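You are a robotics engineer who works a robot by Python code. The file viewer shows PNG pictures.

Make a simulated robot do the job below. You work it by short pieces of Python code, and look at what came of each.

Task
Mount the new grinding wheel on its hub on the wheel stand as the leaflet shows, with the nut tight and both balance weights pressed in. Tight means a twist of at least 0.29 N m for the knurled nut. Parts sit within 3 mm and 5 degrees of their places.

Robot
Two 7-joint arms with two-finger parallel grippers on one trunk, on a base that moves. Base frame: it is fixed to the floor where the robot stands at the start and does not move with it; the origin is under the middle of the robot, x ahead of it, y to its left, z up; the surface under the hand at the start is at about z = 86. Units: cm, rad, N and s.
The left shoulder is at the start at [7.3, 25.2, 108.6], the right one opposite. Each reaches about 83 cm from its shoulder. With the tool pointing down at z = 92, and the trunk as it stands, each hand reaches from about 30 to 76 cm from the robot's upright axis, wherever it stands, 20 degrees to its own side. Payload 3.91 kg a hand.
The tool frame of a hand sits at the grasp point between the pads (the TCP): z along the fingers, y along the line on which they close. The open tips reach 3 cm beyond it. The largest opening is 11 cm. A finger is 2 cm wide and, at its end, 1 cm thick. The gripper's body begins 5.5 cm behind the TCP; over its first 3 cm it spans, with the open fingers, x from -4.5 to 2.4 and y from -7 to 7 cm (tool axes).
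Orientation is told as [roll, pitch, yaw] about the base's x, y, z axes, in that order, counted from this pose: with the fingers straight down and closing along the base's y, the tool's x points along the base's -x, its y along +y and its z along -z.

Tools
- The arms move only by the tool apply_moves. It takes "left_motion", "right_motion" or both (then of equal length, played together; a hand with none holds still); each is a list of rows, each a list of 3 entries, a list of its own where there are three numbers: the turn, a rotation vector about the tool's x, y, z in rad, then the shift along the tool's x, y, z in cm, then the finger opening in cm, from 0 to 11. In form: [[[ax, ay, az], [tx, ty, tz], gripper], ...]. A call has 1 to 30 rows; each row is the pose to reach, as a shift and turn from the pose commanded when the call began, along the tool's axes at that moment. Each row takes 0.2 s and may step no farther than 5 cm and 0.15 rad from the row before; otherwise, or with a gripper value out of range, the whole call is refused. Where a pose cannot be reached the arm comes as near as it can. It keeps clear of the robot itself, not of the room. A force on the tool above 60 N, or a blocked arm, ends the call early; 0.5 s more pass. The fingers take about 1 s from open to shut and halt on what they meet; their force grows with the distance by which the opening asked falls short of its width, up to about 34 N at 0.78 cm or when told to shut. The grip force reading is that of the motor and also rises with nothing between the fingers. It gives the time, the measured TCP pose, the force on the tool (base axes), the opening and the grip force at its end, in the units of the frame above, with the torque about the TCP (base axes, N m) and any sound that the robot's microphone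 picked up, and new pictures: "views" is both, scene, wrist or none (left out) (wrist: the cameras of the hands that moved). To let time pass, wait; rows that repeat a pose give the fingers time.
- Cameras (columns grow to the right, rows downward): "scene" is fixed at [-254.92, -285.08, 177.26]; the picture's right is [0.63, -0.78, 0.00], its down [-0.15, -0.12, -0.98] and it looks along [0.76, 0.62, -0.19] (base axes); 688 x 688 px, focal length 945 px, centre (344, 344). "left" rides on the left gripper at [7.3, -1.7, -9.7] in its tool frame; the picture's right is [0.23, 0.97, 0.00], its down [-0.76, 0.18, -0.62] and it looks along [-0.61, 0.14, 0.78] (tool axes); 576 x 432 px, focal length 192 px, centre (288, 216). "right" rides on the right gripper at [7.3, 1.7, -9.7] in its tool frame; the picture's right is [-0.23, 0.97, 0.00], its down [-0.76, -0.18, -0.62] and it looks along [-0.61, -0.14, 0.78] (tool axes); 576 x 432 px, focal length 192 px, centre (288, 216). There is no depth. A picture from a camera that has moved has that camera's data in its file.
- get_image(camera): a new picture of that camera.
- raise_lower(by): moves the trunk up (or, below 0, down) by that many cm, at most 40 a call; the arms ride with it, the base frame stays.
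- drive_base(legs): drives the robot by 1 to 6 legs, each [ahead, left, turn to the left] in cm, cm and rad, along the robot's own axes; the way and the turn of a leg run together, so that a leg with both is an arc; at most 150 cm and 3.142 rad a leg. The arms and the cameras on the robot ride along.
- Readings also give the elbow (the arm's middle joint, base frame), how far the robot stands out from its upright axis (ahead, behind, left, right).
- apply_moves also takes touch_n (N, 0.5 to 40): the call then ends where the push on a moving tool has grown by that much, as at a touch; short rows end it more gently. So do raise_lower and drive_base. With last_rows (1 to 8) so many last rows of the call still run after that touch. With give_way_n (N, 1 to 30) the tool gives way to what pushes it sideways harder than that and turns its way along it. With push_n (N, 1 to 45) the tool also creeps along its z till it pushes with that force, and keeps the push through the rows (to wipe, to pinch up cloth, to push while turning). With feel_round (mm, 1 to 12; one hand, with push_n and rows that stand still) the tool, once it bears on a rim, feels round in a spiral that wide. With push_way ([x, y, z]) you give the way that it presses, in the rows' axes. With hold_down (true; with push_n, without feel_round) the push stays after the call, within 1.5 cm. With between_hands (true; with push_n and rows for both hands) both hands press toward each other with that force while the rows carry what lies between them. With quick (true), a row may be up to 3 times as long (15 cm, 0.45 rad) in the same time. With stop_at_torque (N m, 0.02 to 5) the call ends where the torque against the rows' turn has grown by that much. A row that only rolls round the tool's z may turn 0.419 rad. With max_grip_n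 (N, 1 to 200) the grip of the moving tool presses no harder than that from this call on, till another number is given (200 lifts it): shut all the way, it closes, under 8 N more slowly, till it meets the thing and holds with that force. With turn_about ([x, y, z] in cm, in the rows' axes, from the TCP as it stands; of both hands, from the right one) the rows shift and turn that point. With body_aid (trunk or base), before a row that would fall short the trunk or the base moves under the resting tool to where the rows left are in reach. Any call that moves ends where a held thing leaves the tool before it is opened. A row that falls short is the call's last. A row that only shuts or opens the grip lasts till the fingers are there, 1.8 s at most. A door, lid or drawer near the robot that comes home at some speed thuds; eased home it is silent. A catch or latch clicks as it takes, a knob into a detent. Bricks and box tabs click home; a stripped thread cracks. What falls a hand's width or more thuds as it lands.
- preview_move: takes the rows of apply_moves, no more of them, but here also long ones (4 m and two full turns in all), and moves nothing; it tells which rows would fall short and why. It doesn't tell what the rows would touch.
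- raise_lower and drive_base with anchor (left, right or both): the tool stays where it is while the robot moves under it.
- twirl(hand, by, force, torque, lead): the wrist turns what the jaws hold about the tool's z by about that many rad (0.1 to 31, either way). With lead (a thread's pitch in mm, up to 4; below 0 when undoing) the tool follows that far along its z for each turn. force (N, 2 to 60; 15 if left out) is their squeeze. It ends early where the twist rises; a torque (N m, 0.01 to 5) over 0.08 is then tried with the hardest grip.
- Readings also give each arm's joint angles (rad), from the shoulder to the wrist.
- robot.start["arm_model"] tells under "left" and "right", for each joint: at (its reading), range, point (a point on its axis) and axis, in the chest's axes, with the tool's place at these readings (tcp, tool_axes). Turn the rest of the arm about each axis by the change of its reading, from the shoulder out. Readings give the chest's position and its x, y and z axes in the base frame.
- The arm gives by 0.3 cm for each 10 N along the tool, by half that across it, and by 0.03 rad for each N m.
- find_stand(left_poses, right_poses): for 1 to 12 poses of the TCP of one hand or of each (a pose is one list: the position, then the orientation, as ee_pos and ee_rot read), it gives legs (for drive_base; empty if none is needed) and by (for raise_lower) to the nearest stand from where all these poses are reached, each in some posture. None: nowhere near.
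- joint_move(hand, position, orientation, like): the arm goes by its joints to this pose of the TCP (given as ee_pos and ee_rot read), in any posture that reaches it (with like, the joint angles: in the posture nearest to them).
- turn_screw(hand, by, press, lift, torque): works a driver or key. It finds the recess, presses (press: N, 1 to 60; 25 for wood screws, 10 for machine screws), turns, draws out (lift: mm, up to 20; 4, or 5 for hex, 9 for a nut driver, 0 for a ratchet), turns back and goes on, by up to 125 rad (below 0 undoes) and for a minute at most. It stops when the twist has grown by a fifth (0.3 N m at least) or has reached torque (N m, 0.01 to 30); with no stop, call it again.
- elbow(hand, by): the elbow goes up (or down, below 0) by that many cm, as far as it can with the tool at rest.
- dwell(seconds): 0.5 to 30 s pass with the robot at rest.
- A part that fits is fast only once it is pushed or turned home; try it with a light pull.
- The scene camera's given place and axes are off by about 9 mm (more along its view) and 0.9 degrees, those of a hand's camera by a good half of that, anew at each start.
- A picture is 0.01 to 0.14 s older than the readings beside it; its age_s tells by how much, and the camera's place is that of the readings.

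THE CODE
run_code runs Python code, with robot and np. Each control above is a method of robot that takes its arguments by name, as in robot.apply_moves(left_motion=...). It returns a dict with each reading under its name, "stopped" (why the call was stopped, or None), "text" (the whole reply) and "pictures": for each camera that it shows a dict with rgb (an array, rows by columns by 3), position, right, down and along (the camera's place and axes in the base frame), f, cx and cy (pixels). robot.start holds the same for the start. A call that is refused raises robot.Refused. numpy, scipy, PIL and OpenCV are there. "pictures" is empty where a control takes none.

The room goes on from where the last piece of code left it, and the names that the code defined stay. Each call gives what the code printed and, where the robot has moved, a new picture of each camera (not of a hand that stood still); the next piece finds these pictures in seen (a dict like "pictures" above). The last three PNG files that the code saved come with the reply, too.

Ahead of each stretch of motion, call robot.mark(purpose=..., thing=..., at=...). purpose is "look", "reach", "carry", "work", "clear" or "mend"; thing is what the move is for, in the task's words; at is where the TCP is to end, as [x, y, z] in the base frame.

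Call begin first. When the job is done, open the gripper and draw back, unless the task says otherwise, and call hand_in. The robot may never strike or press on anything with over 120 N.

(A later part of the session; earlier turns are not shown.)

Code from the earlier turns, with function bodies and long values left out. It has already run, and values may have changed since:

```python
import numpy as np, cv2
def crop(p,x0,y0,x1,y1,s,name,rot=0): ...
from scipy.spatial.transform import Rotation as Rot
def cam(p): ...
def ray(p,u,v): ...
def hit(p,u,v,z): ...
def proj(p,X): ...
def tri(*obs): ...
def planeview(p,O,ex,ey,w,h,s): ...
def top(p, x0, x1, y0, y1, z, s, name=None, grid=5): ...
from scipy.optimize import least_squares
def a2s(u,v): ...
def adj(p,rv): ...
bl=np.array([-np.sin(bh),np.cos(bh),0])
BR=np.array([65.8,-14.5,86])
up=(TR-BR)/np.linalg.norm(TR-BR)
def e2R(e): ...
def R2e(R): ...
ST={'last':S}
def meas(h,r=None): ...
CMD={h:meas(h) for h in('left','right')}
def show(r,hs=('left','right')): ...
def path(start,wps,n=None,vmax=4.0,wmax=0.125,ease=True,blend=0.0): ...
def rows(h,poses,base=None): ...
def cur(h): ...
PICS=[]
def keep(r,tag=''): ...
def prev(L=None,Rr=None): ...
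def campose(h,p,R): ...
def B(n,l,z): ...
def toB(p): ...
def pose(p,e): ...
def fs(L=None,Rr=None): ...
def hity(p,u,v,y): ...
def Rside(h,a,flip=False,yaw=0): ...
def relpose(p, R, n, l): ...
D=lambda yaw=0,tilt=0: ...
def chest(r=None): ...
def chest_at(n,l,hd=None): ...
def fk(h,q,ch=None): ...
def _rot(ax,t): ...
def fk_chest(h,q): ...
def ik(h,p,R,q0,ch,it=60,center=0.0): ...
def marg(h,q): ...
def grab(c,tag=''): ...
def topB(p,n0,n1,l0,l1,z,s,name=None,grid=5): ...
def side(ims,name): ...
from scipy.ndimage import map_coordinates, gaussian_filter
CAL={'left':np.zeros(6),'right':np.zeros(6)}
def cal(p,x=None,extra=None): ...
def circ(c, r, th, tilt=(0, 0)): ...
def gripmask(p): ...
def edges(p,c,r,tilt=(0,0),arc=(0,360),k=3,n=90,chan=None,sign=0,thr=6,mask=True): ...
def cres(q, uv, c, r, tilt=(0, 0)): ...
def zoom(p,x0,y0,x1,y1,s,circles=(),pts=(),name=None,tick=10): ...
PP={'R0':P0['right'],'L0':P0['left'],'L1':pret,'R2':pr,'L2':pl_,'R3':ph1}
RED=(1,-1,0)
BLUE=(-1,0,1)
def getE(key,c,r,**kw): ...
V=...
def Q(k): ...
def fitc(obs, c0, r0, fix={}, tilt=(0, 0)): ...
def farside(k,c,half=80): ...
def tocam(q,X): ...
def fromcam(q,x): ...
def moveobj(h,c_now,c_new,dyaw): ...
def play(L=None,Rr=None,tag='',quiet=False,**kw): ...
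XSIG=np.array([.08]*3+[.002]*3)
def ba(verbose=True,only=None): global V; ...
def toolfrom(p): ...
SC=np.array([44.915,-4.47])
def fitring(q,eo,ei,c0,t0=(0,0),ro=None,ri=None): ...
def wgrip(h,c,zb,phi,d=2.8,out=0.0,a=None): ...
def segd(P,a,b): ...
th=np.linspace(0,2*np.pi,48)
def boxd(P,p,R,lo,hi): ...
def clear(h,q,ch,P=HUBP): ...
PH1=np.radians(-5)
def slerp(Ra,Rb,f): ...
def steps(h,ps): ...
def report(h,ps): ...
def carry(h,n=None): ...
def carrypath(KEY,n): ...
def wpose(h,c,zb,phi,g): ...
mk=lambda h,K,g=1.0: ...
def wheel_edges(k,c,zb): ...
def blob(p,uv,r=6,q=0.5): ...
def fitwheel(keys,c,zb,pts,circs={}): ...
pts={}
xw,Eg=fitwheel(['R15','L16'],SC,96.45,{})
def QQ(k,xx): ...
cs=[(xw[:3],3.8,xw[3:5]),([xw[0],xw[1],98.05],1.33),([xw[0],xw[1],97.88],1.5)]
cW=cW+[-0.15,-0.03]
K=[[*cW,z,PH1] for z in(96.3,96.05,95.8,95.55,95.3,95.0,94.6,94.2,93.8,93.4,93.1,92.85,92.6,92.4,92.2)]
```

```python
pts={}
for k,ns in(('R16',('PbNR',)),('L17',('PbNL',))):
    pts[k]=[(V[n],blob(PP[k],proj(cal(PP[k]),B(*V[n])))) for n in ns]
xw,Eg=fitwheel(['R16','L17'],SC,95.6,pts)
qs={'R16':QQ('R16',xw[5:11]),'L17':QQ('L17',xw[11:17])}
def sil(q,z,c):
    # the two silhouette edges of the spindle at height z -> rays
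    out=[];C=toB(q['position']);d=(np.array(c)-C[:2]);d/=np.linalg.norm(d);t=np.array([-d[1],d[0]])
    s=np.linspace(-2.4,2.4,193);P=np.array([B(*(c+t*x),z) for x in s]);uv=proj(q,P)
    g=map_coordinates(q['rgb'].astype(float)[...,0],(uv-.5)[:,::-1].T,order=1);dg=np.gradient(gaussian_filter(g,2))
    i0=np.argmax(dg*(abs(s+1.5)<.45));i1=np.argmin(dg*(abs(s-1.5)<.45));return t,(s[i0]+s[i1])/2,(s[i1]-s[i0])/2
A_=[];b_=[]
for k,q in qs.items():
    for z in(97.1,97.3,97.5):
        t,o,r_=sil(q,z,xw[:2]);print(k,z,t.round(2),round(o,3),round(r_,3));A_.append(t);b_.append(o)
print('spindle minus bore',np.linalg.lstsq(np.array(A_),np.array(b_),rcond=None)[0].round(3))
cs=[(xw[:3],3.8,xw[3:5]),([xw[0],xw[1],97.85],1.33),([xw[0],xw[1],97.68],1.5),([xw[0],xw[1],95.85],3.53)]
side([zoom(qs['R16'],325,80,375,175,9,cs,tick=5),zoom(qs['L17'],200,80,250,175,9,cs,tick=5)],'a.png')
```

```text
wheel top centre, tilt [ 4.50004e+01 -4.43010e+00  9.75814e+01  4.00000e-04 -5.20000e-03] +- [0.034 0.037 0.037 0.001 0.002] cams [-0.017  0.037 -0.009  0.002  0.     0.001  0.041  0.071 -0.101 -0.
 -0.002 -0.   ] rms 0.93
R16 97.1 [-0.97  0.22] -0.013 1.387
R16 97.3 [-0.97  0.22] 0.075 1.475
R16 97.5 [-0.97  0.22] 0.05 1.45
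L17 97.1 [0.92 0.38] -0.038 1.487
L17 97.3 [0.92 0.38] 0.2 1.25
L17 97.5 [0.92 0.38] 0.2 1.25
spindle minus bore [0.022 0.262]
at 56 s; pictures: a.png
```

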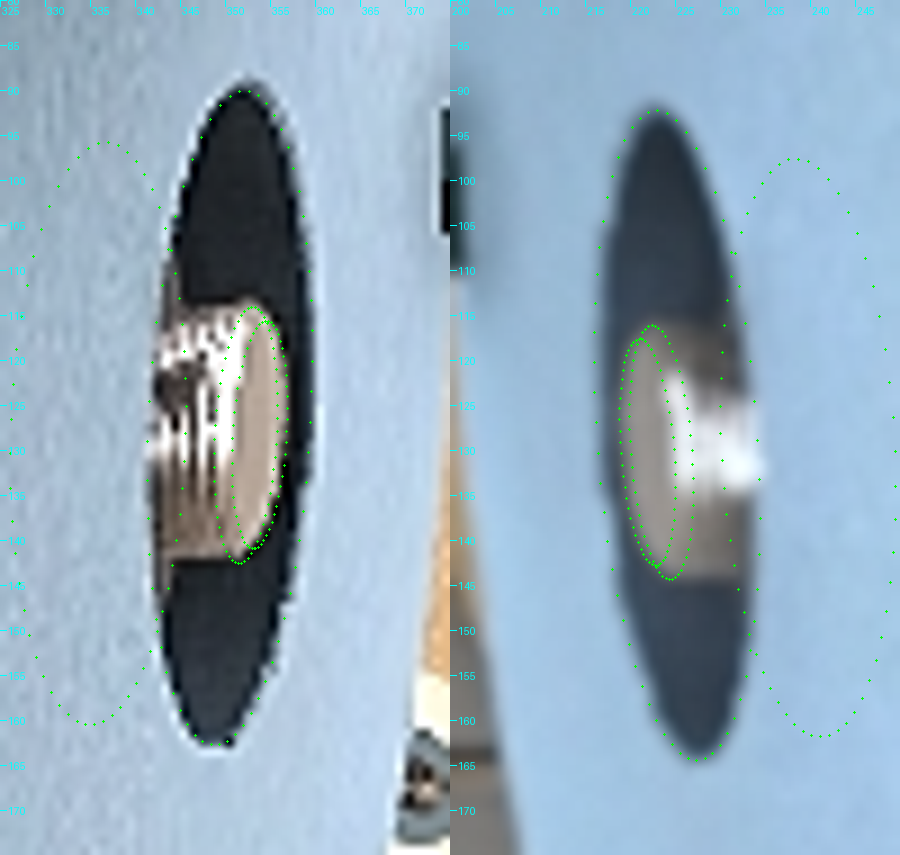

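```python
def both(ds,g=1.0): return {h:[(CMD[h][0]+B(*d),CMD[h][1],g) for d in ds] for h in CMD}
ds=[(-.05,-.02,0)]+[(-.07,-.03,-z) for z in(0.15,0.35,0.6,0.9,1.3,1.7,2.1,2.4,2.65,2.9,3.1,3.3,3.5)]
P_=both(ds)
r=play(L=P_['left'],Rr=P_['right'],views='wrist',tag='wheeldown2',touch_n=11)
PP['L18'],PP['R17']=[[p for p in PICS[-2:] if p['cam']==h][0] for h in('left','right')]
side([zoom(PP['R17'],315,70,405,185,7,tick=5),zoom(PP['L18'],175,70,265,185,7,tick=5)],'a.png')
```

```text
t 58.8 stopped stopped in row 13 (left hand): the force on the tool changed by as much as was asked; the commanded pose now lies on the row's line, as far along as the tool got
left [44.53, -5.84, 95.42] [-1.06, -0.013, -0.294] F [0.4, 2.2, -14.9] T [-0.35, 0.05, 0.0] w 2.85 gf 33.8 q [2.225, 1.738, -1.838, 2.295, 2.466, -0.951, 0.253] elbow [29.12, 33.4, 107.97]
right [35.44, -36.12, 95.32] [1.061, 0.002, -0.297] F [-2.3, -2.4, -14.6] T [0.46, -0.03, 0.01] w 2.93 gf 34.0 q [1.862, 0.904, -1.461, 2.306, 1.824, -0.606, 1.091] elbow [11.44, -76.65, 103.97]
left joints allow a turn about the tool's z of: [3.316, -2.793] | right joints allow a turn about the tool's z of: [2.793, -4.189] | trunk travel left (down, up): [-35.5, 15.9] | robot x, y, heading: [2.89, -19.46, -0.382] | stopped in row 13 (left hand): the force on the tool changed by as much as was asked; the commanded pose now lies on the row's line, as far along as the tool got
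   left bench meas [43.48 11.27 95.42] cmd [43.34 11.02 95.42]
   right bench meas [ 46.39 -20.21  95.32] cmd [ 46.24 -20.14  95.33]
at 59 s; pictures: scene, right, left, a.png
```

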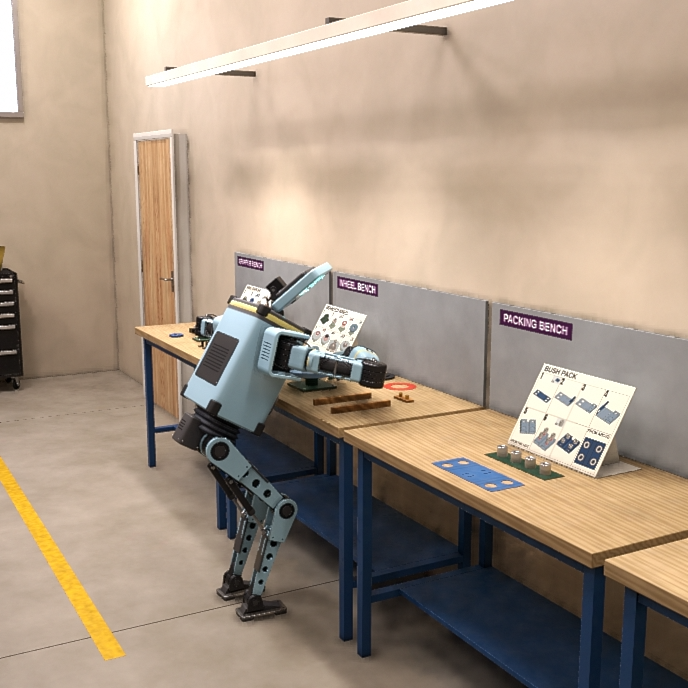

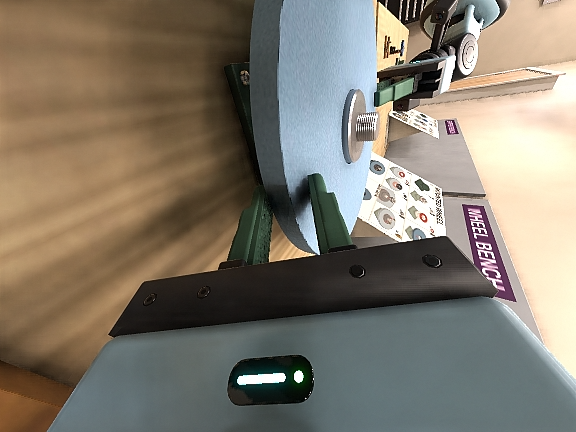

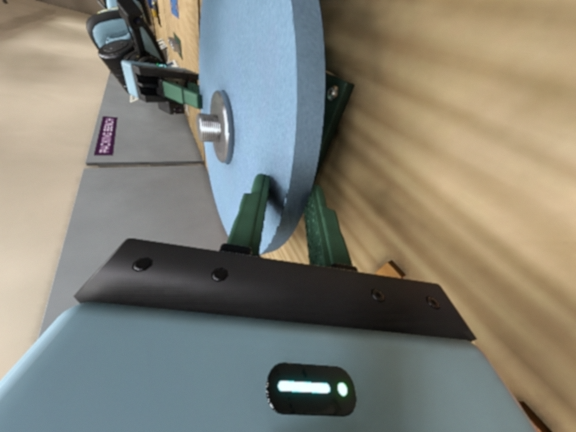

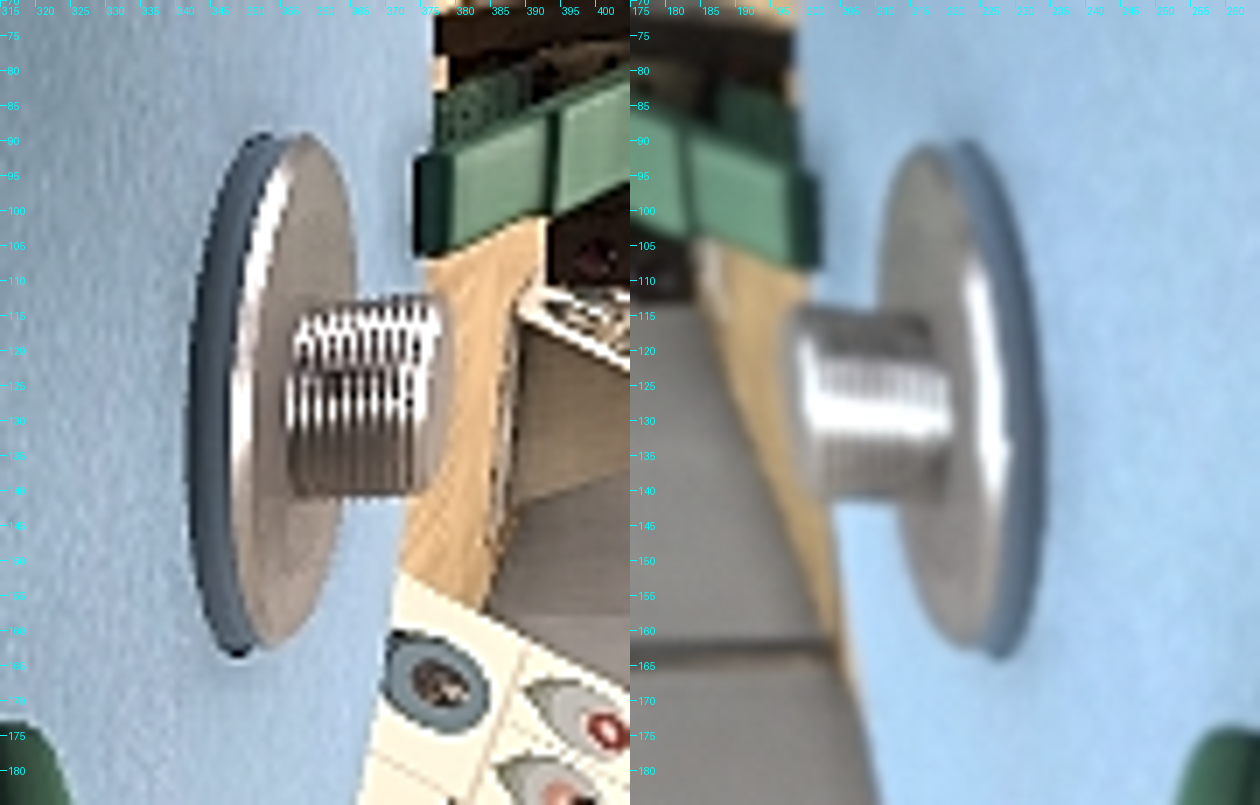

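```python
def bright(p,g=0.5,k=300):
    q=dict(p);q['rgb']=np.clip((p['rgb']/255.)**g*k,0,255).astype(np.uint8);return q
def QB(k,g=.55): q=bright(PP[k],g);q.update({a:b for a,b in Q(k).items() if a!='rgb'});return q
side([topB(QB(k),71,91,-12,8,86.9,17,grid=2) for k in('R2','R6','R8','R9')],'a.png')
side([zoom(QB('R8'),0,175,110,260,7),zoom(QB('R9'),112,210,195,265,7)],'b.png')
side([zoom(QB('R4'),470,60,576,175,7),topB(Q('L2'),50,61,44,55,87.5,40,grid=1)],'c.png')
```

```text
at 59 s; pictures: a.png, b.png, c.png
```

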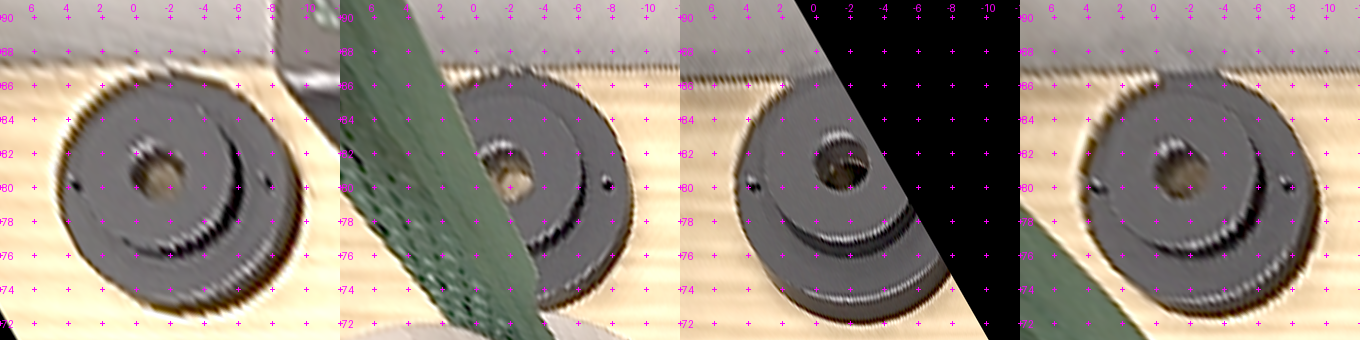

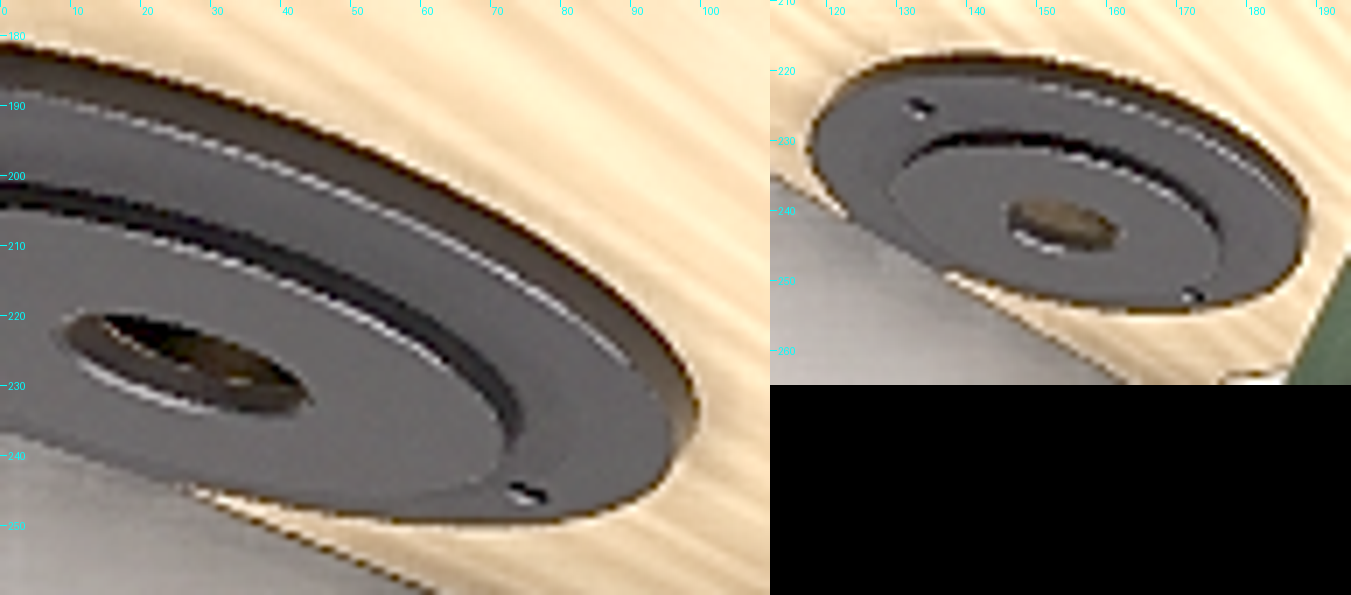

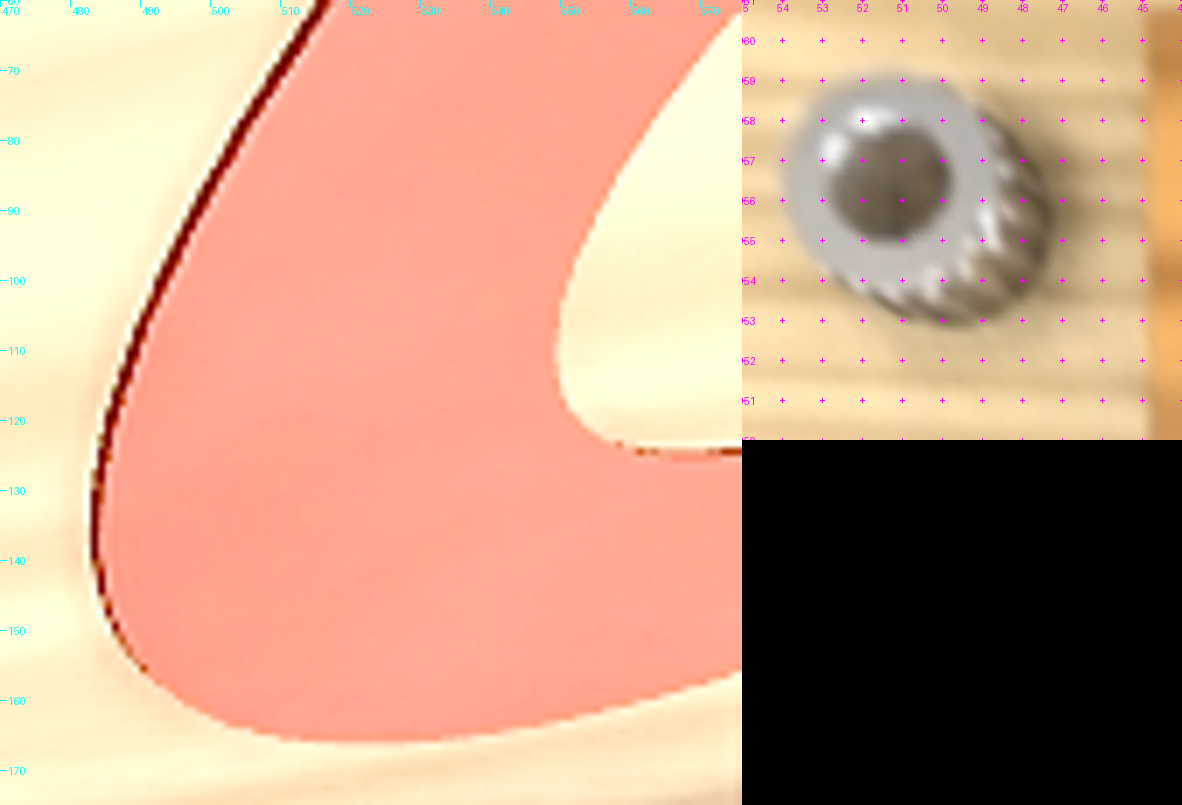

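```python
Bc=V['Bc'].copy();PSI=np.radians(-30);RB=D(PSI,0);gB=B(Bc[0],Bc[1],86.0)-RB[:,1]*5.455+[0,0,3.0]
FC=np.array([80.0,-2.2]);RF=D(0,0.1)
op={h:(CMD[h][0]-[0,0,.05],CMD[h][1],4.3) for h in CMD};back={h:(op[h][0]-4.2*op[h][1][:,2],op[h][1],4.5) for h in CMD}
Rw=[back['right'],(B(58,-26.5,99),slerp(op['right'][1],RB,.55),5.2),(gB+B(-1.5,0,6),RB,5.2),(gB+[0,0,1.6],RB,5.2)]
Lw=[back['left'],(B(47,12,104),slerp(op['left'][1],RF,.55),7),(B(60,1,103.5),RF,9),(B(74.5,-2.2,98),RF,10.5)]
Rp=path(op['right'],Rw,vmax=3.4,blend=0.6);Lp=path(op['left'],Lw,vmax=3.4,blend=0.6);n=max(len(Rp),len(Lp))
Rp=path(op['right'],Rw,n=n,vmax=3.4,blend=0.6);Lp=path(op['left'],Lw,n=n,vmax=3.4,blend=0.6)
WP=np.vstack([circ([*SC,z_],r_,th) for r_ in(15,13,11,9,7,5) for z_ in(93,95)])
LEAF=np.array([BR+bl*a_+up*b_ for a_ in np.linspace(0,42,22) for b_ in np.linspace(0,30,16)])
def report2(h,ps,P):
    q=np.array(ST['last'][h+'_joint angles']);print(h,steps(h,ps));ch=chest()
    for p,R,g in ps:
        q,ep,er,el=ik(h,p,R,q,ch,30,0.0)
        fd=lambda P:round(boxd(P,p,R,[-1,-g/2-1.5,-5.5],[1,g/2+1.5,3]),1)
        print('  ',toB(p).round(0),'%.1f m%.2f j%d'%(ep,*marg(h,q)),toB(el).round(0),*[([float(v) for v in clear(h,q,ch,X).values()],float(fd(X))) for X in P])
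report2('left',Lp,[WP,LEAF]);report2('right',Rp,[WP])
r=prev(L=[op['left']]+Lp,Rr=[op['right']]+Rp)
```

```text
left (3.22, 0.118)
   [43. 12. 96.] 0.0 m0.23 j4 [ 14.  41. 108.] ([16.2, 9.2, 7.6, 9.4], 0.0) ([26.1, 23.9, 20.6, 28.5], 22.8)
   [43. 14. 97.] 0.0 m0.27 j4 [ 13.  41. 108.] ([18.3, 11.4, 9.8, 11.5], 1.3) ([26.7, 24.6, 21.1, 29.0], 23.1)
   [44. 14. 99.] 0.0 m0.26 j4 [ 14.  41. 108.] ([19.2, 12.2, 10.7, 12.2], 2.2) ([27.7, 25.2, 21.6, 29.3], 22.9)
   [ 45.  14. 100.] 0.0 m0.25 j4 [ 16.  42. 109.] ([19.8, 12.8, 11.2, 12.7], 2.7) ([28.5, 25.7, 22.0, 29.7], 22.6)
   [ 45.  13. 101.] 0.0 m0.24 j4 [ 19.  42. 109.] ([20.6, 13.7, 12.0, 13.4], 3.5) ([29.2, 26.1, 22.5, 30.0], 22.4)
   [ 46.  12. 103.] 0.0 m0.25 j4 [ 21.  41. 110.] ([21.7, 14.8, 12.9, 14.4], 4.6) ([29.8, 26.5, 22.9, 30.4], 22.4)
   [ 47.  12. 104.] 0.0 m0.27 j4 [ 25.  41. 112.] ([22.4, 15.5, 13.6, 15.0], 5.3) ([29.8, 26.2, 22.8, 30.2], 21.8)
   [ 50.  10. 104.] 0.0 m0.31 j4 [ 29.  39. 113.] ([22.0, 15.4, 13.2, 14.4], 5.1) ([28.2, 24.6, 21.2, 28.6], 20.0)
   [ 52.   8. 104.] 0.0 m0.38 j4 [ 33.  37. 114.] ([21.5, 15.3, 13.0, 13.8], 5.0) ([26.3, 22.5, 19.4, 26.7], 18.0)
   [ 55.   6. 104.] 0.0 m0.46 j4 [ 37.  35. 116.] ([21.1, 15.4, 13.0, 13.7], 5.1) ([24.4, 20.7, 17.6, 24.8], 15.9)
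   [ 57.   3. 104.] 0.0 m0.42 j6 [ 40.  32. 117.] ([20.9, 15.5, 13.3, 14.1], 5.3) ([23.0, 19.3, 15.7, 22.9], 14.1)
   [ 60.   2. 103.] 0.0 m0.38 j6 [ 42.  28. 118.] ([20.6, 15.4, 13.5, 14.3], 5.3) ([21.9, 18.2, 14.0, 21.3], 12.4)
   [ 62.   0. 103.] 0.0 m0.38 j6 [ 44.  26. 118.] ([19.9, 14.6, 12.8, 13.6], 4.8) ([19.8, 16.3, 11.6, 18.9], 10.1)
   [ 65.  -0. 101.] 0.0 m0.40 j6 [ 45.  24. 117.] ([19.0, 14.0, 11.8, 12.4], 5.8) ([17.3, 14.0, 9.0, 16.2], 7.8)
   [ 68.  -1. 100.] 0.0 m0.42 j6 [ 46.  22. 116.] ([18.1, 13.8, 11.6, 11.3], 8.0) ([15.1, 12.1, 6.9, 13.7], 6.3)
   [71. -1. 99.] 0.0 m0.44 j6 [ 48.  20. 116.] ([17.1, 14.2, 12.2, 10.2], 10.7) ([13.1, 10.5, 6.0, 11.5], 6.1)
   [73. -2. 98.] 0.0 m0.45 j6 [ 48.  18. 115.] ([16.3, 14.8, 13.2, 9.8], 12.8) ([11.8, 9.8, 6.2, 10.3], 6.5)
   [74. -2. 98.] 0.0 m0.46 j6 [ 49.  17. 115.] ([15.8, 15.2, 13.7, 9.8], 13.8) ([11.3, 9.5, 6.4, 9.9], 6.7)
right (2.66, 0.098)
   [ 46. -21.  96.] 0.0 m0.20 j4 [ 39. -67. 104.] ([16.0, 9.0, 7.5, 9.1], 0.0)
   [ 47. -23.  97.] 0.0 m0.20 j4 [ 38. -68. 105.] ([18.0, 11.0, 9.5, 11.2], 1.0)
   [ 48. -24.  98.] 0.0 m0.22 j4 [ 37. -68. 106.] ([19.4, 12.4, 10.8, 12.4], 2.3)
   [ 49. -24.  98.] 0.0 m0.26 j4 [ 38. -68. 107.] ([20.0, 13.1, 11.3, 12.8], 3.0)
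   [ 51. -25.  98.] 0.0 m0.31 j4 [ 39. -67. 108.] ([20.5, 13.6, 11.7, 13.1], 3.8)
   [ 53. -25.  98.] 0.0 m0.37 j4 [ 40. -66. 109.] ([21.1, 14.2, 12.2, 13.2], 4.4)
   [ 55. -26.  99.] 0.0 m0.43 j4 [ 41. -65. 111.] ([21.6, 14.9, 12.7, 13.3], 5.1)
   [ 56. -26.  99.] 0.0 m0.50 j4 [ 42. -64. 112.] ([22.1, 15.5, 13.2, 13.4], 6.1)
   [ 58. -26.  99.] 0.0 m0.58 j4 [ 43. -62. 113.] ([22.5, 16.1, 13.5, 13.4], 7.3)
   [ 61. -26.  98.] 0.0 m0.69 j4 [ 45. -61. 113.] ([22.5, 16.3, 13.6, 12.9], 8.6)
   [ 63. -26.  98.] 0.0 m0.69 j6 [ 46. -59. 114.] ([22.5, 16.6, 13.8, 12.3], 10.5)
   [ 66. -26.  97.] 0.0 m0.64 j6 [ 47. -56. 114.] ([22.5, 17.0, 14.4, 12.0], 12.5)
   [ 68. -26.  96.] 0.0 m0.58 j6 [ 48. -54. 114.] ([22.7, 17.6, 15.4, 11.8], 14.9)
   [ 71. -26.  96.] 0.0 m0.53 j6 [ 49. -50. 114.] ([23.1, 18.4, 16.8, 12.1], 17.2)
   [ 73. -26.  95.] 0.0 m0.48 j6 [ 50. -47. 114.] ([22.9, 19.2, 18.4, 12.8], 19.5)
   [ 75. -26.  93.] 0.0 m0.47 j6 [ 50. -45. 113.] ([22.0, 19.4, 19.3, 13.0], 20.9)
   [ 76. -26.  91.] 0.0 m0.50 j6 [ 50. -44. 112.] ([21.0, 19.2, 19.6, 13.0], 21.5)
   [ 76. -26.  91.] 0.0 m0.51 j6 [ 50. -44. 111.] ([20.6, 19.2, 19.8, 13.0], 21.7)
every row is in reach
at 59 s; pictures: scene
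```

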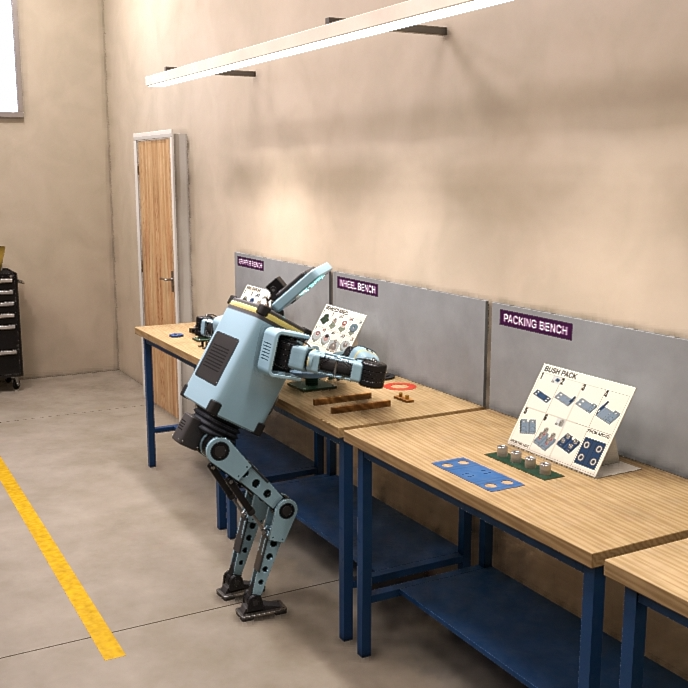

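```python
robot.mark(purpose='clear',thing='grinding wheel',at=back['right'][0].round(1).tolist())
r=play(L=[op['left']],Rr=[op['right']],views='wrist',tag='wheelrel')
PP['L19'],PP['R18']=[[p for p in PICS[-2:] if p['cam']==h][0] for h in('left','right')]
if max(np.linalg.norm(r[h+'_wrist_force']) for h in CMD)<4:
    robot.mark(purpose='reach',thing='second blotter',at=gB.round(1).tolist())
    r=play(L=Lp,Rr=Rp,views='wrist',tag='preB')
    PP['L20'],PP['R19']=[[p for p in PICS[-2:] if p['cam']==h][0] for h in('left','right')]
    side([zoom(PP['R19'],190,10,480,250,2.6,[(Bc,7.18),(Bc,3.84)]),zoom(bright(PP['L20'],.7),210,100,380,240,3.6,[([*FC,86.9],6.8),([*FC,87.45],4.4)])],'a.png')
```

```text
t 60.2 stopped None
left [44.47, -6.06, 95.28] [-1.058, -0.005, -0.296] F [-0.1, -0.5, 0.0] T [0.01, 0.01, 0.01] w 4.37 gf 0.0 q [2.22, 1.726, -1.836, 2.292, 2.463, -0.948, 0.264] elbow [29.43, 33.01, 108.06]
right [35.34, -36.14, 95.29] [1.049, 0.0, -0.298] F [-1.0, -0.5, 0.4] T [0.0, -0.01, 0.01] w 4.33 gf 0.0 q [1.868, 0.902, -1.464, 2.307, 1.813, -0.614, 1.105] elbow [11.43, -76.22, 104.07]
left joints allow a turn about the tool's z of: [3.316, -2.793] | right joints allow a turn about the tool's z of: [2.793, -4.189] | trunk travel left (down, up): [-35.5, 15.9] | robot x, y, heading: [2.9, -19.46, -0.382]
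   left bench meas [43.5  11.04 95.28] cmd [43.34 11.02 95.37]
   right bench meas [ 46.3  -20.27  95.29] cmd [ 46.24 -20.14  95.28]
t 64.5 stopped None
left [68.45, -29.71, 98.23] [-0.009, -0.111, -0.382] F [-0.7, 0.0, 0.2] T [0.03, -0.01, 0.01] w 10.46 gf 0.0 q [2.29, 0.367, -1.665, 1.143, 1.674, -1.536, 0.773] elbow [51.74, -2.15, 114.96]
right [60.65, -52.74, 90.64] [0.001, 0.0, -0.906] F [-0.2, -0.4, 0.3] T [0.0, -0.01, 0.02] w 5.14 gf 0.0 q [2.166, 0.129, -1.73, 0.822, 1.724, -1.506, 1.203] elbow [30.22, -59.01, 111.16]
left joints allow a turn about the tool's z of: [3.665, -2.269] | right joints allow a turn about the tool's z of: [1.745, -4.189] | trunk travel left (down, up): [-35.5, 15.9] | robot x, y, heading: [2.89, -19.45, -0.382]
   left bench meas [74.6  -1.9  98.23] cmd [74.5 -2.2 98. ]
   right bench meas [ 75.99 -26.18  90.64] cmd [ 75.86 -26.37  90.6 ]
at 64 s; pictures: scene, right, left, a.png
```

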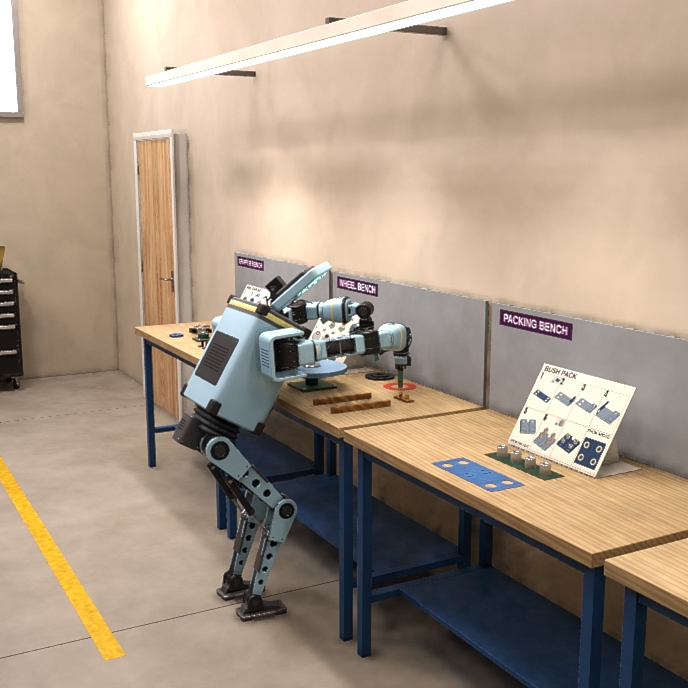

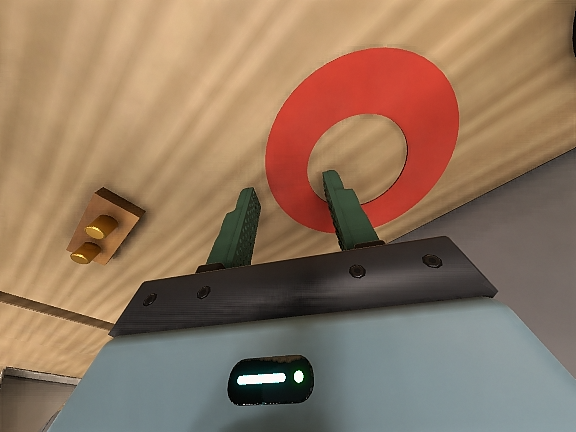

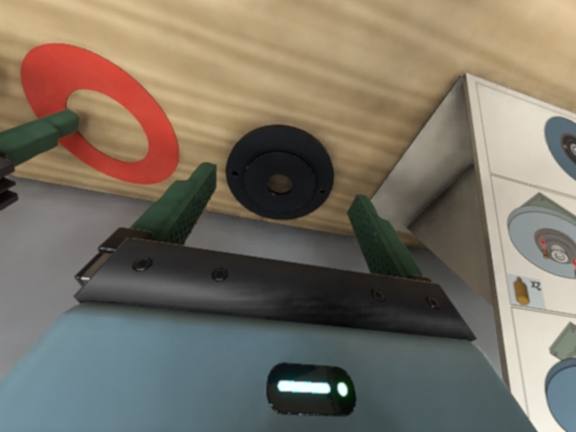

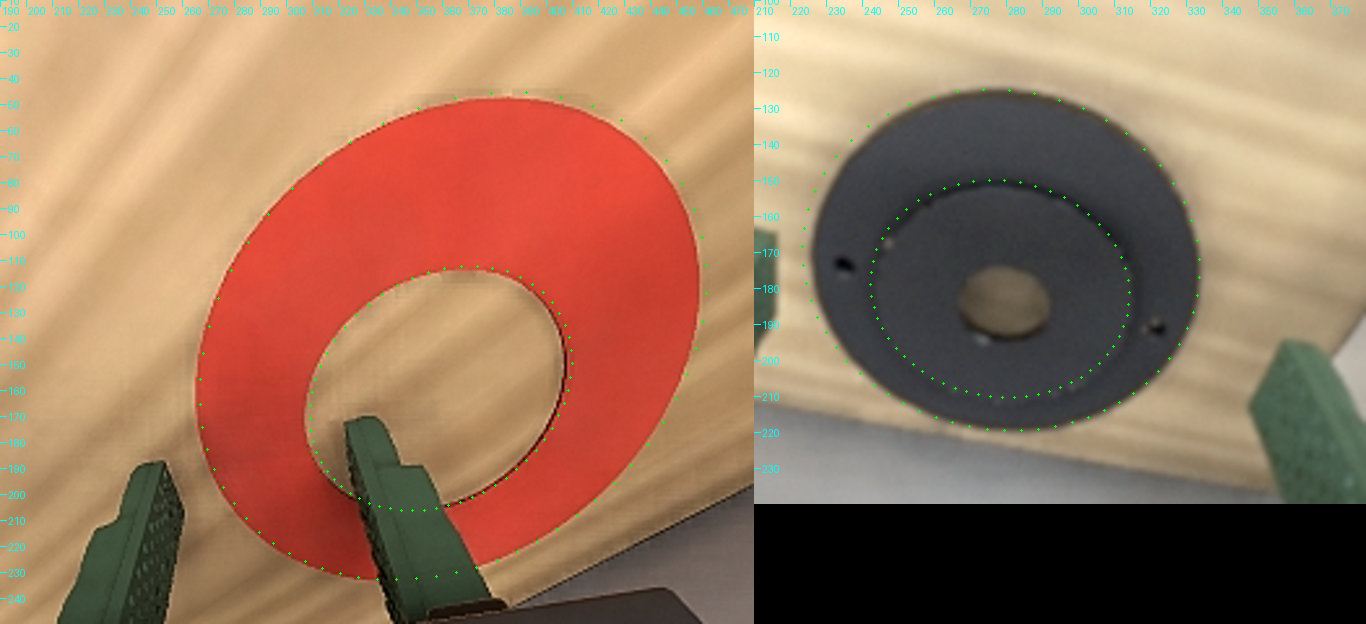

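```python
def resync(h,p):
    a_,Ra=p['tool'];b_,Rb=toolfrom(p);CMD[h]=((a_+b_)/2,slerp(Ra,Rb,.5))
resync('left',PP['L20']);print(toB(CMD['left'][0]),R2e(CMD['left'][1]))
eo=getE('R19',Bc,7.18,chan=RED,sign=-1,k=5);ei=getE('R19',Bc,3.84,chan=RED,sign=1,k=5,n=60)
xb,m=fitring(cal(PP['R19']),eo,ei,Bc);tp,tR=toolfrom(PP['R19']);loc=tR.T@(B(*xb[:3])-tp);print(xb.round(3),m,'in tool',loc.round(2))
gB2=CMD['right'][0]+RB@np.array([loc[0],loc[1]-5.455,0]);gB2[2]=89.0
robot.mark(purpose='reach',thing='second blotter',at=gB2.round(1).tolist())
r=play(Rr=[(gB2+[0,0,d],RB,4.7) for d in(1.0,0.5,0.25,0.1,-0.05,-0.2,-0.35,-0.5)],touch_n=3,views='wrist',tag='atB');PP['R20']=PICS[-1]
zoom(PP['R20'],220,140,380,250,7,name='a.png')
```

```text
[74.5311055  -1.88523632 98.27470421] [-0.00942606 -0.11023436 -0.3822182 ]
[ 7.8553e+01 -2.1797e+01  8.5990e+01 -0.0000e+00 -3.0000e-03] 0.09972609641677738 in tool [-0.02  5.33  4.61]
t 66.4 stopped stopped in row 7 (right hand): the force on the tool changed by as much as was asked; the commanded pose now lies on the row's line, as far along as the tool got
right [60.42, -52.84, 89.05] [-0.001, 0.0, -0.906] F [-0.1, -0.6, 0.2] T [-0.01, 0.01, 0.01] w 4.74 gf 0.4 q [2.14, 0.131, -1.73, 0.824, 1.709, -1.487, 1.204] elbow [30.22, -59.27, 110.38]
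right joints allow a turn about the tool's z of: [1.745, -4.189] | trunk travel left (down, up): [-35.7, 15.7] | robot x, y, heading: [2.89, -19.46, -0.382] | stopped in row 7 (right hand): the force on the tool changed by as much as was asked; the commanded pose now lies on the row's line, as far along as the tool got
   right bench meas [ 75.81 -26.36  89.05] cmd [ 75.81 -26.48  89.05]
at 66 s; pictures: scene, right, a.png
```

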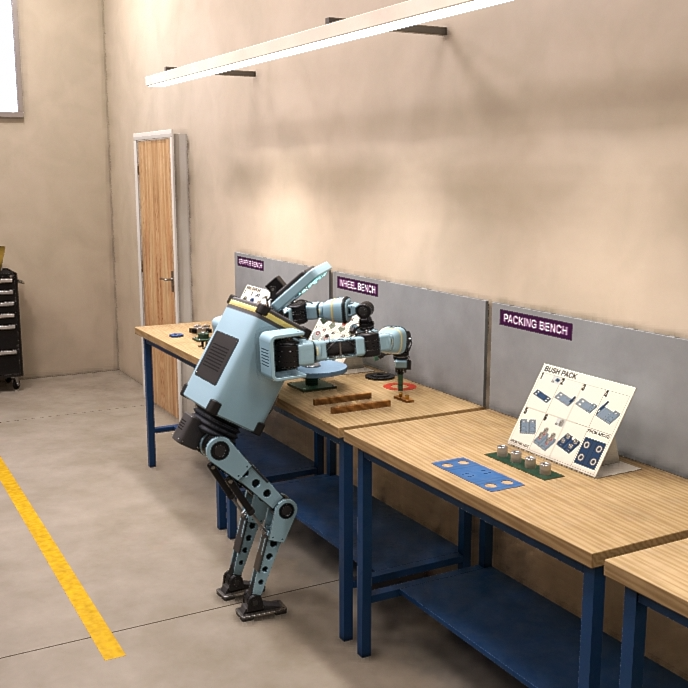

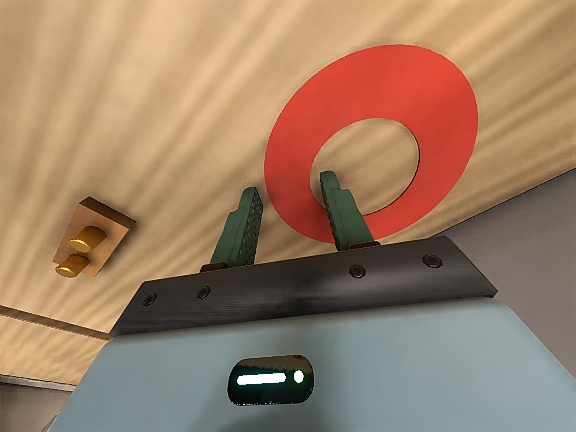

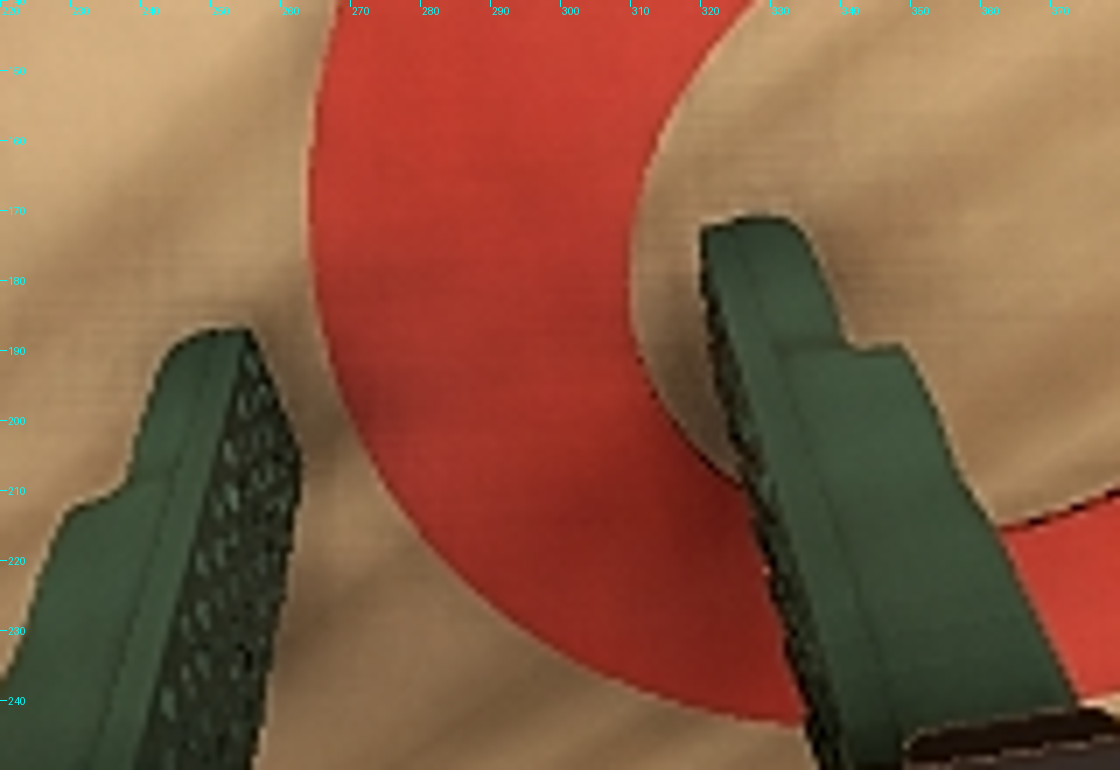

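```python
pc=CMD['right'][0]-[0,0,0.14]
r=play(Rr=[(pc,RB,4.7),(pc,RB,2.0)],max_grip_n=7,tag='gripB')
if 3.1<r['right_grip_width']<3.8:
    robot.mark(purpose='carry',thing='second blotter',at=B(44.9,-10,99).round(1).tolist())
    r=play(Rr=[(pc+B(-d*0.1,0,d),RB,2.0) for d in(0.4,1.2,2.4,3.5)],views='wrist',tag='liftB');PP['R21']=PICS[-1]
    zoom(PP['R21'],220,30,500,250,4,name='a.png')
```

```text
t 67.8 stopped None
right [60.4, -52.87, 89.05] [-0.001, -0.001, -0.906] F [1.2, 0.0, 5.5] T [0.02, 0.05, 0.01] w 3.25 gf 8.8 q [2.14, 0.133, -1.73, 0.826, 1.705, -1.485, 1.206] elbow [30.22, -59.27, 110.38]
right joints allow a turn about the tool's z of: [1.745, -4.189] | trunk travel left (down, up): [-35.7, 15.7] | robot x, y, heading: [2.89, -19.46, -0.382]
   right bench meas [ 75.81 -26.39  89.05] cmd [ 75.81 -26.48  88.91]
t 69.1 stopped None
right [60.12, -52.86, 92.29] [-0.002, 0.002, -0.908] F [-0.7, -0.7, 0.2] T [0.01, 0.0, -0.01] w 3.24 gf 8.5 q [2.187, 0.148, -1.7, 0.857, 1.712, -1.541, 1.223] elbow [30.07, -59.55, 111.76]
right joints allow a turn about the tool's z of: [1.745, -4.189] | trunk travel left (down, up): [-35.7, 15.7] | robot x, y, heading: [2.89, -19.46, -0.382]
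   right bench meas [ 75.54 -26.49  92.29] cmd [ 75.46 -26.48  92.41]
at 69 s; pictures: scene, right, a.png
```

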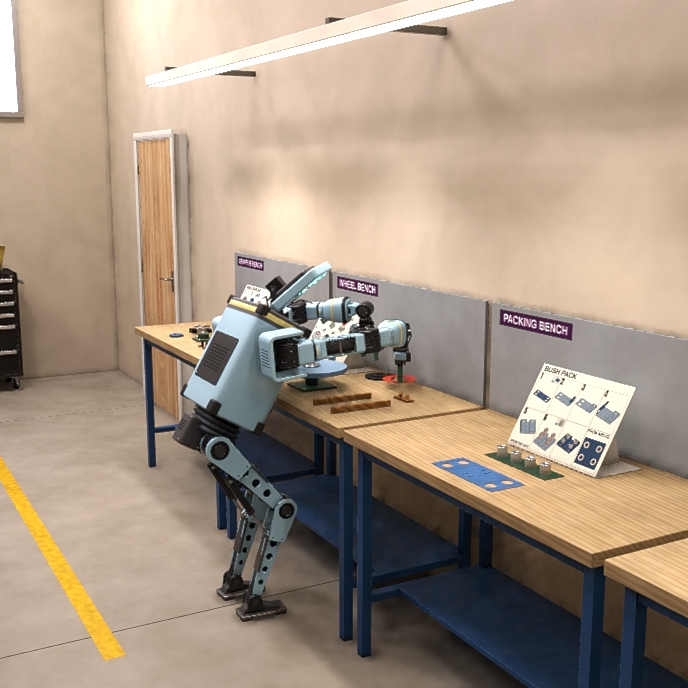

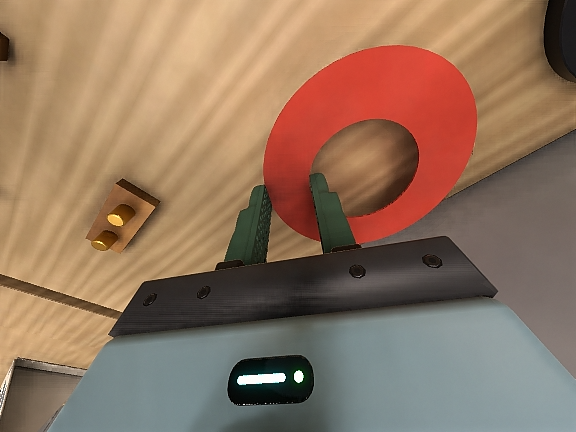

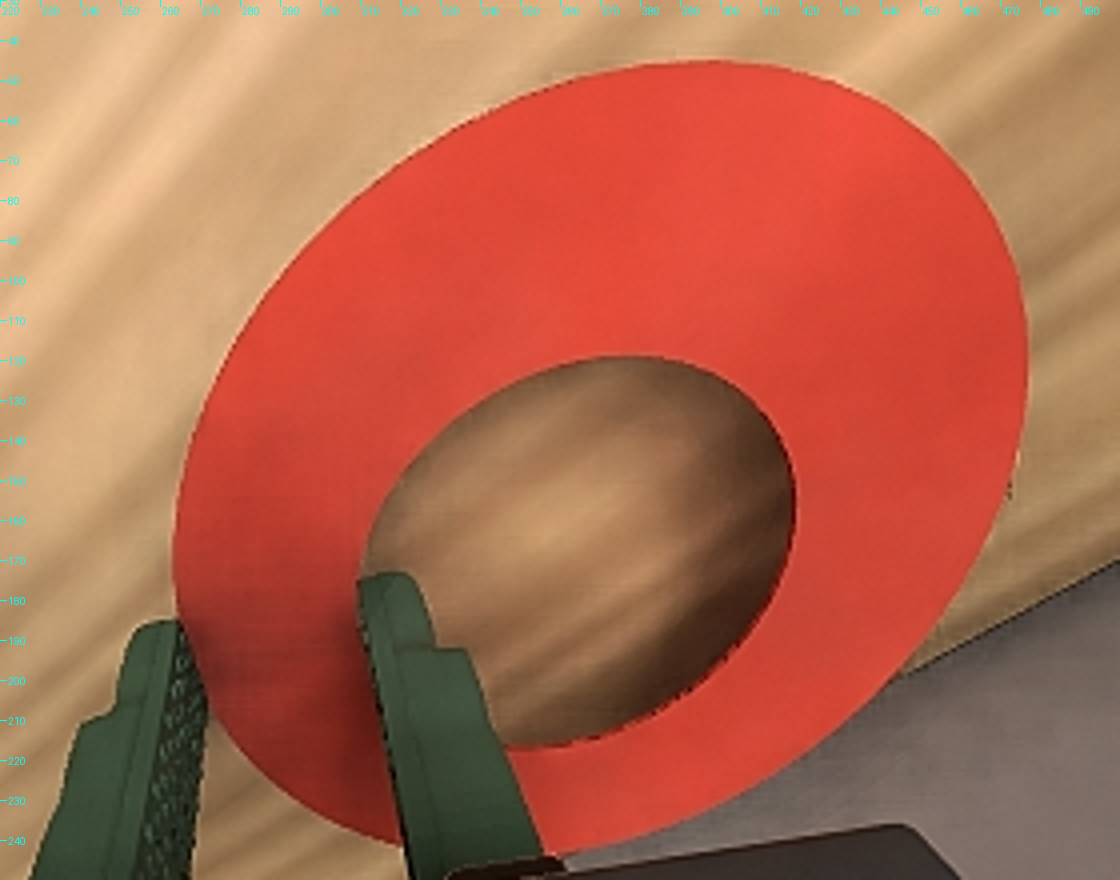

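```python
c0=toB(CMD['right'][0]+RB@np.array([0,5.455,2.95]))
eo=getE('R21',c0,7.18,chan=RED,sign=-1,k=6);ei=getE('R21',c0,3.84,chan=RED,sign=1,k=6,n=60)
xb,m=fitring(cal(PP['R21']),eo,ei,c0);tp,tR=toolfrom(PP['R21']);locB=tR.T@(B(*xb[:3])-tp);ringcam=tocam(cal(PP['R21']),B(*xb[:3]));print(xb.round(3),m,locB.round(2))
RS=D(np.radians(15),0);SC=np.array([44.93,-4.46])
pS=lambda z:B(*SC,z)-RS@locB
Rp=path(cur('right'),[(B(70,-25.5,100),slerp(RB,RS,.15),2.0),(B(52,-15,103),slerp(RB,RS,.85),2.0),(pS(99.6),RS,2.0),(pS(98.7),RS,2.0)],vmax=2.8,wmax=.09,blend=0.7)
r=prev(Rr=Rp);print(len(Rp))
if 'every row' in r['text']:
    r=play(Rr=Rp,views='wrist',tag='hoverB');PP['R22']=PICS[-1]
    c9=toB(fromcam(cal(PP['R22']),ringcam));print(c9)
    zoom(PP['R22'],280,90,450,240,6,[([c9[0],c9[1],95.85],3.53),([c9[0],c9[1],95.85],1.5),([c9[0],c9[1],97.85],1.33),(c9,3.84)],name='a.png')
```

```text
[ 7.8159e+01 -2.1918e+01  8.9388e+01  2.0000e-03 -0.0000e+00] 0.10213628051818352 [-0.02  5.33  3.07]
every row is in reach
17
t 72.9 stopped None
right [39.37, -26.23, 101.63] [0.007, -0.001, -0.122] F [0.1, 0.4, -0.3] T [0.0, -0.02, -0.01] w 3.24 gf 8.9 q [2.402, 0.042, -1.51, 1.77, 1.881, -1.576, 1.477] elbow [30.07, -56.08, 119.52]
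right joints allow a turn about the tool's z of: [1.745, -4.538] | trunk travel left (down, up): [-35.7, 15.7] | robot x, y, heading: [2.89, -19.46, -0.382]
   right bench meas [ 46.33  -9.57 101.63] cmd [ 46.3   -9.62 101.77]
[45.03580177 -4.44207347 98.70344195]
at 73 s; pictures: scene, right, a.png
```

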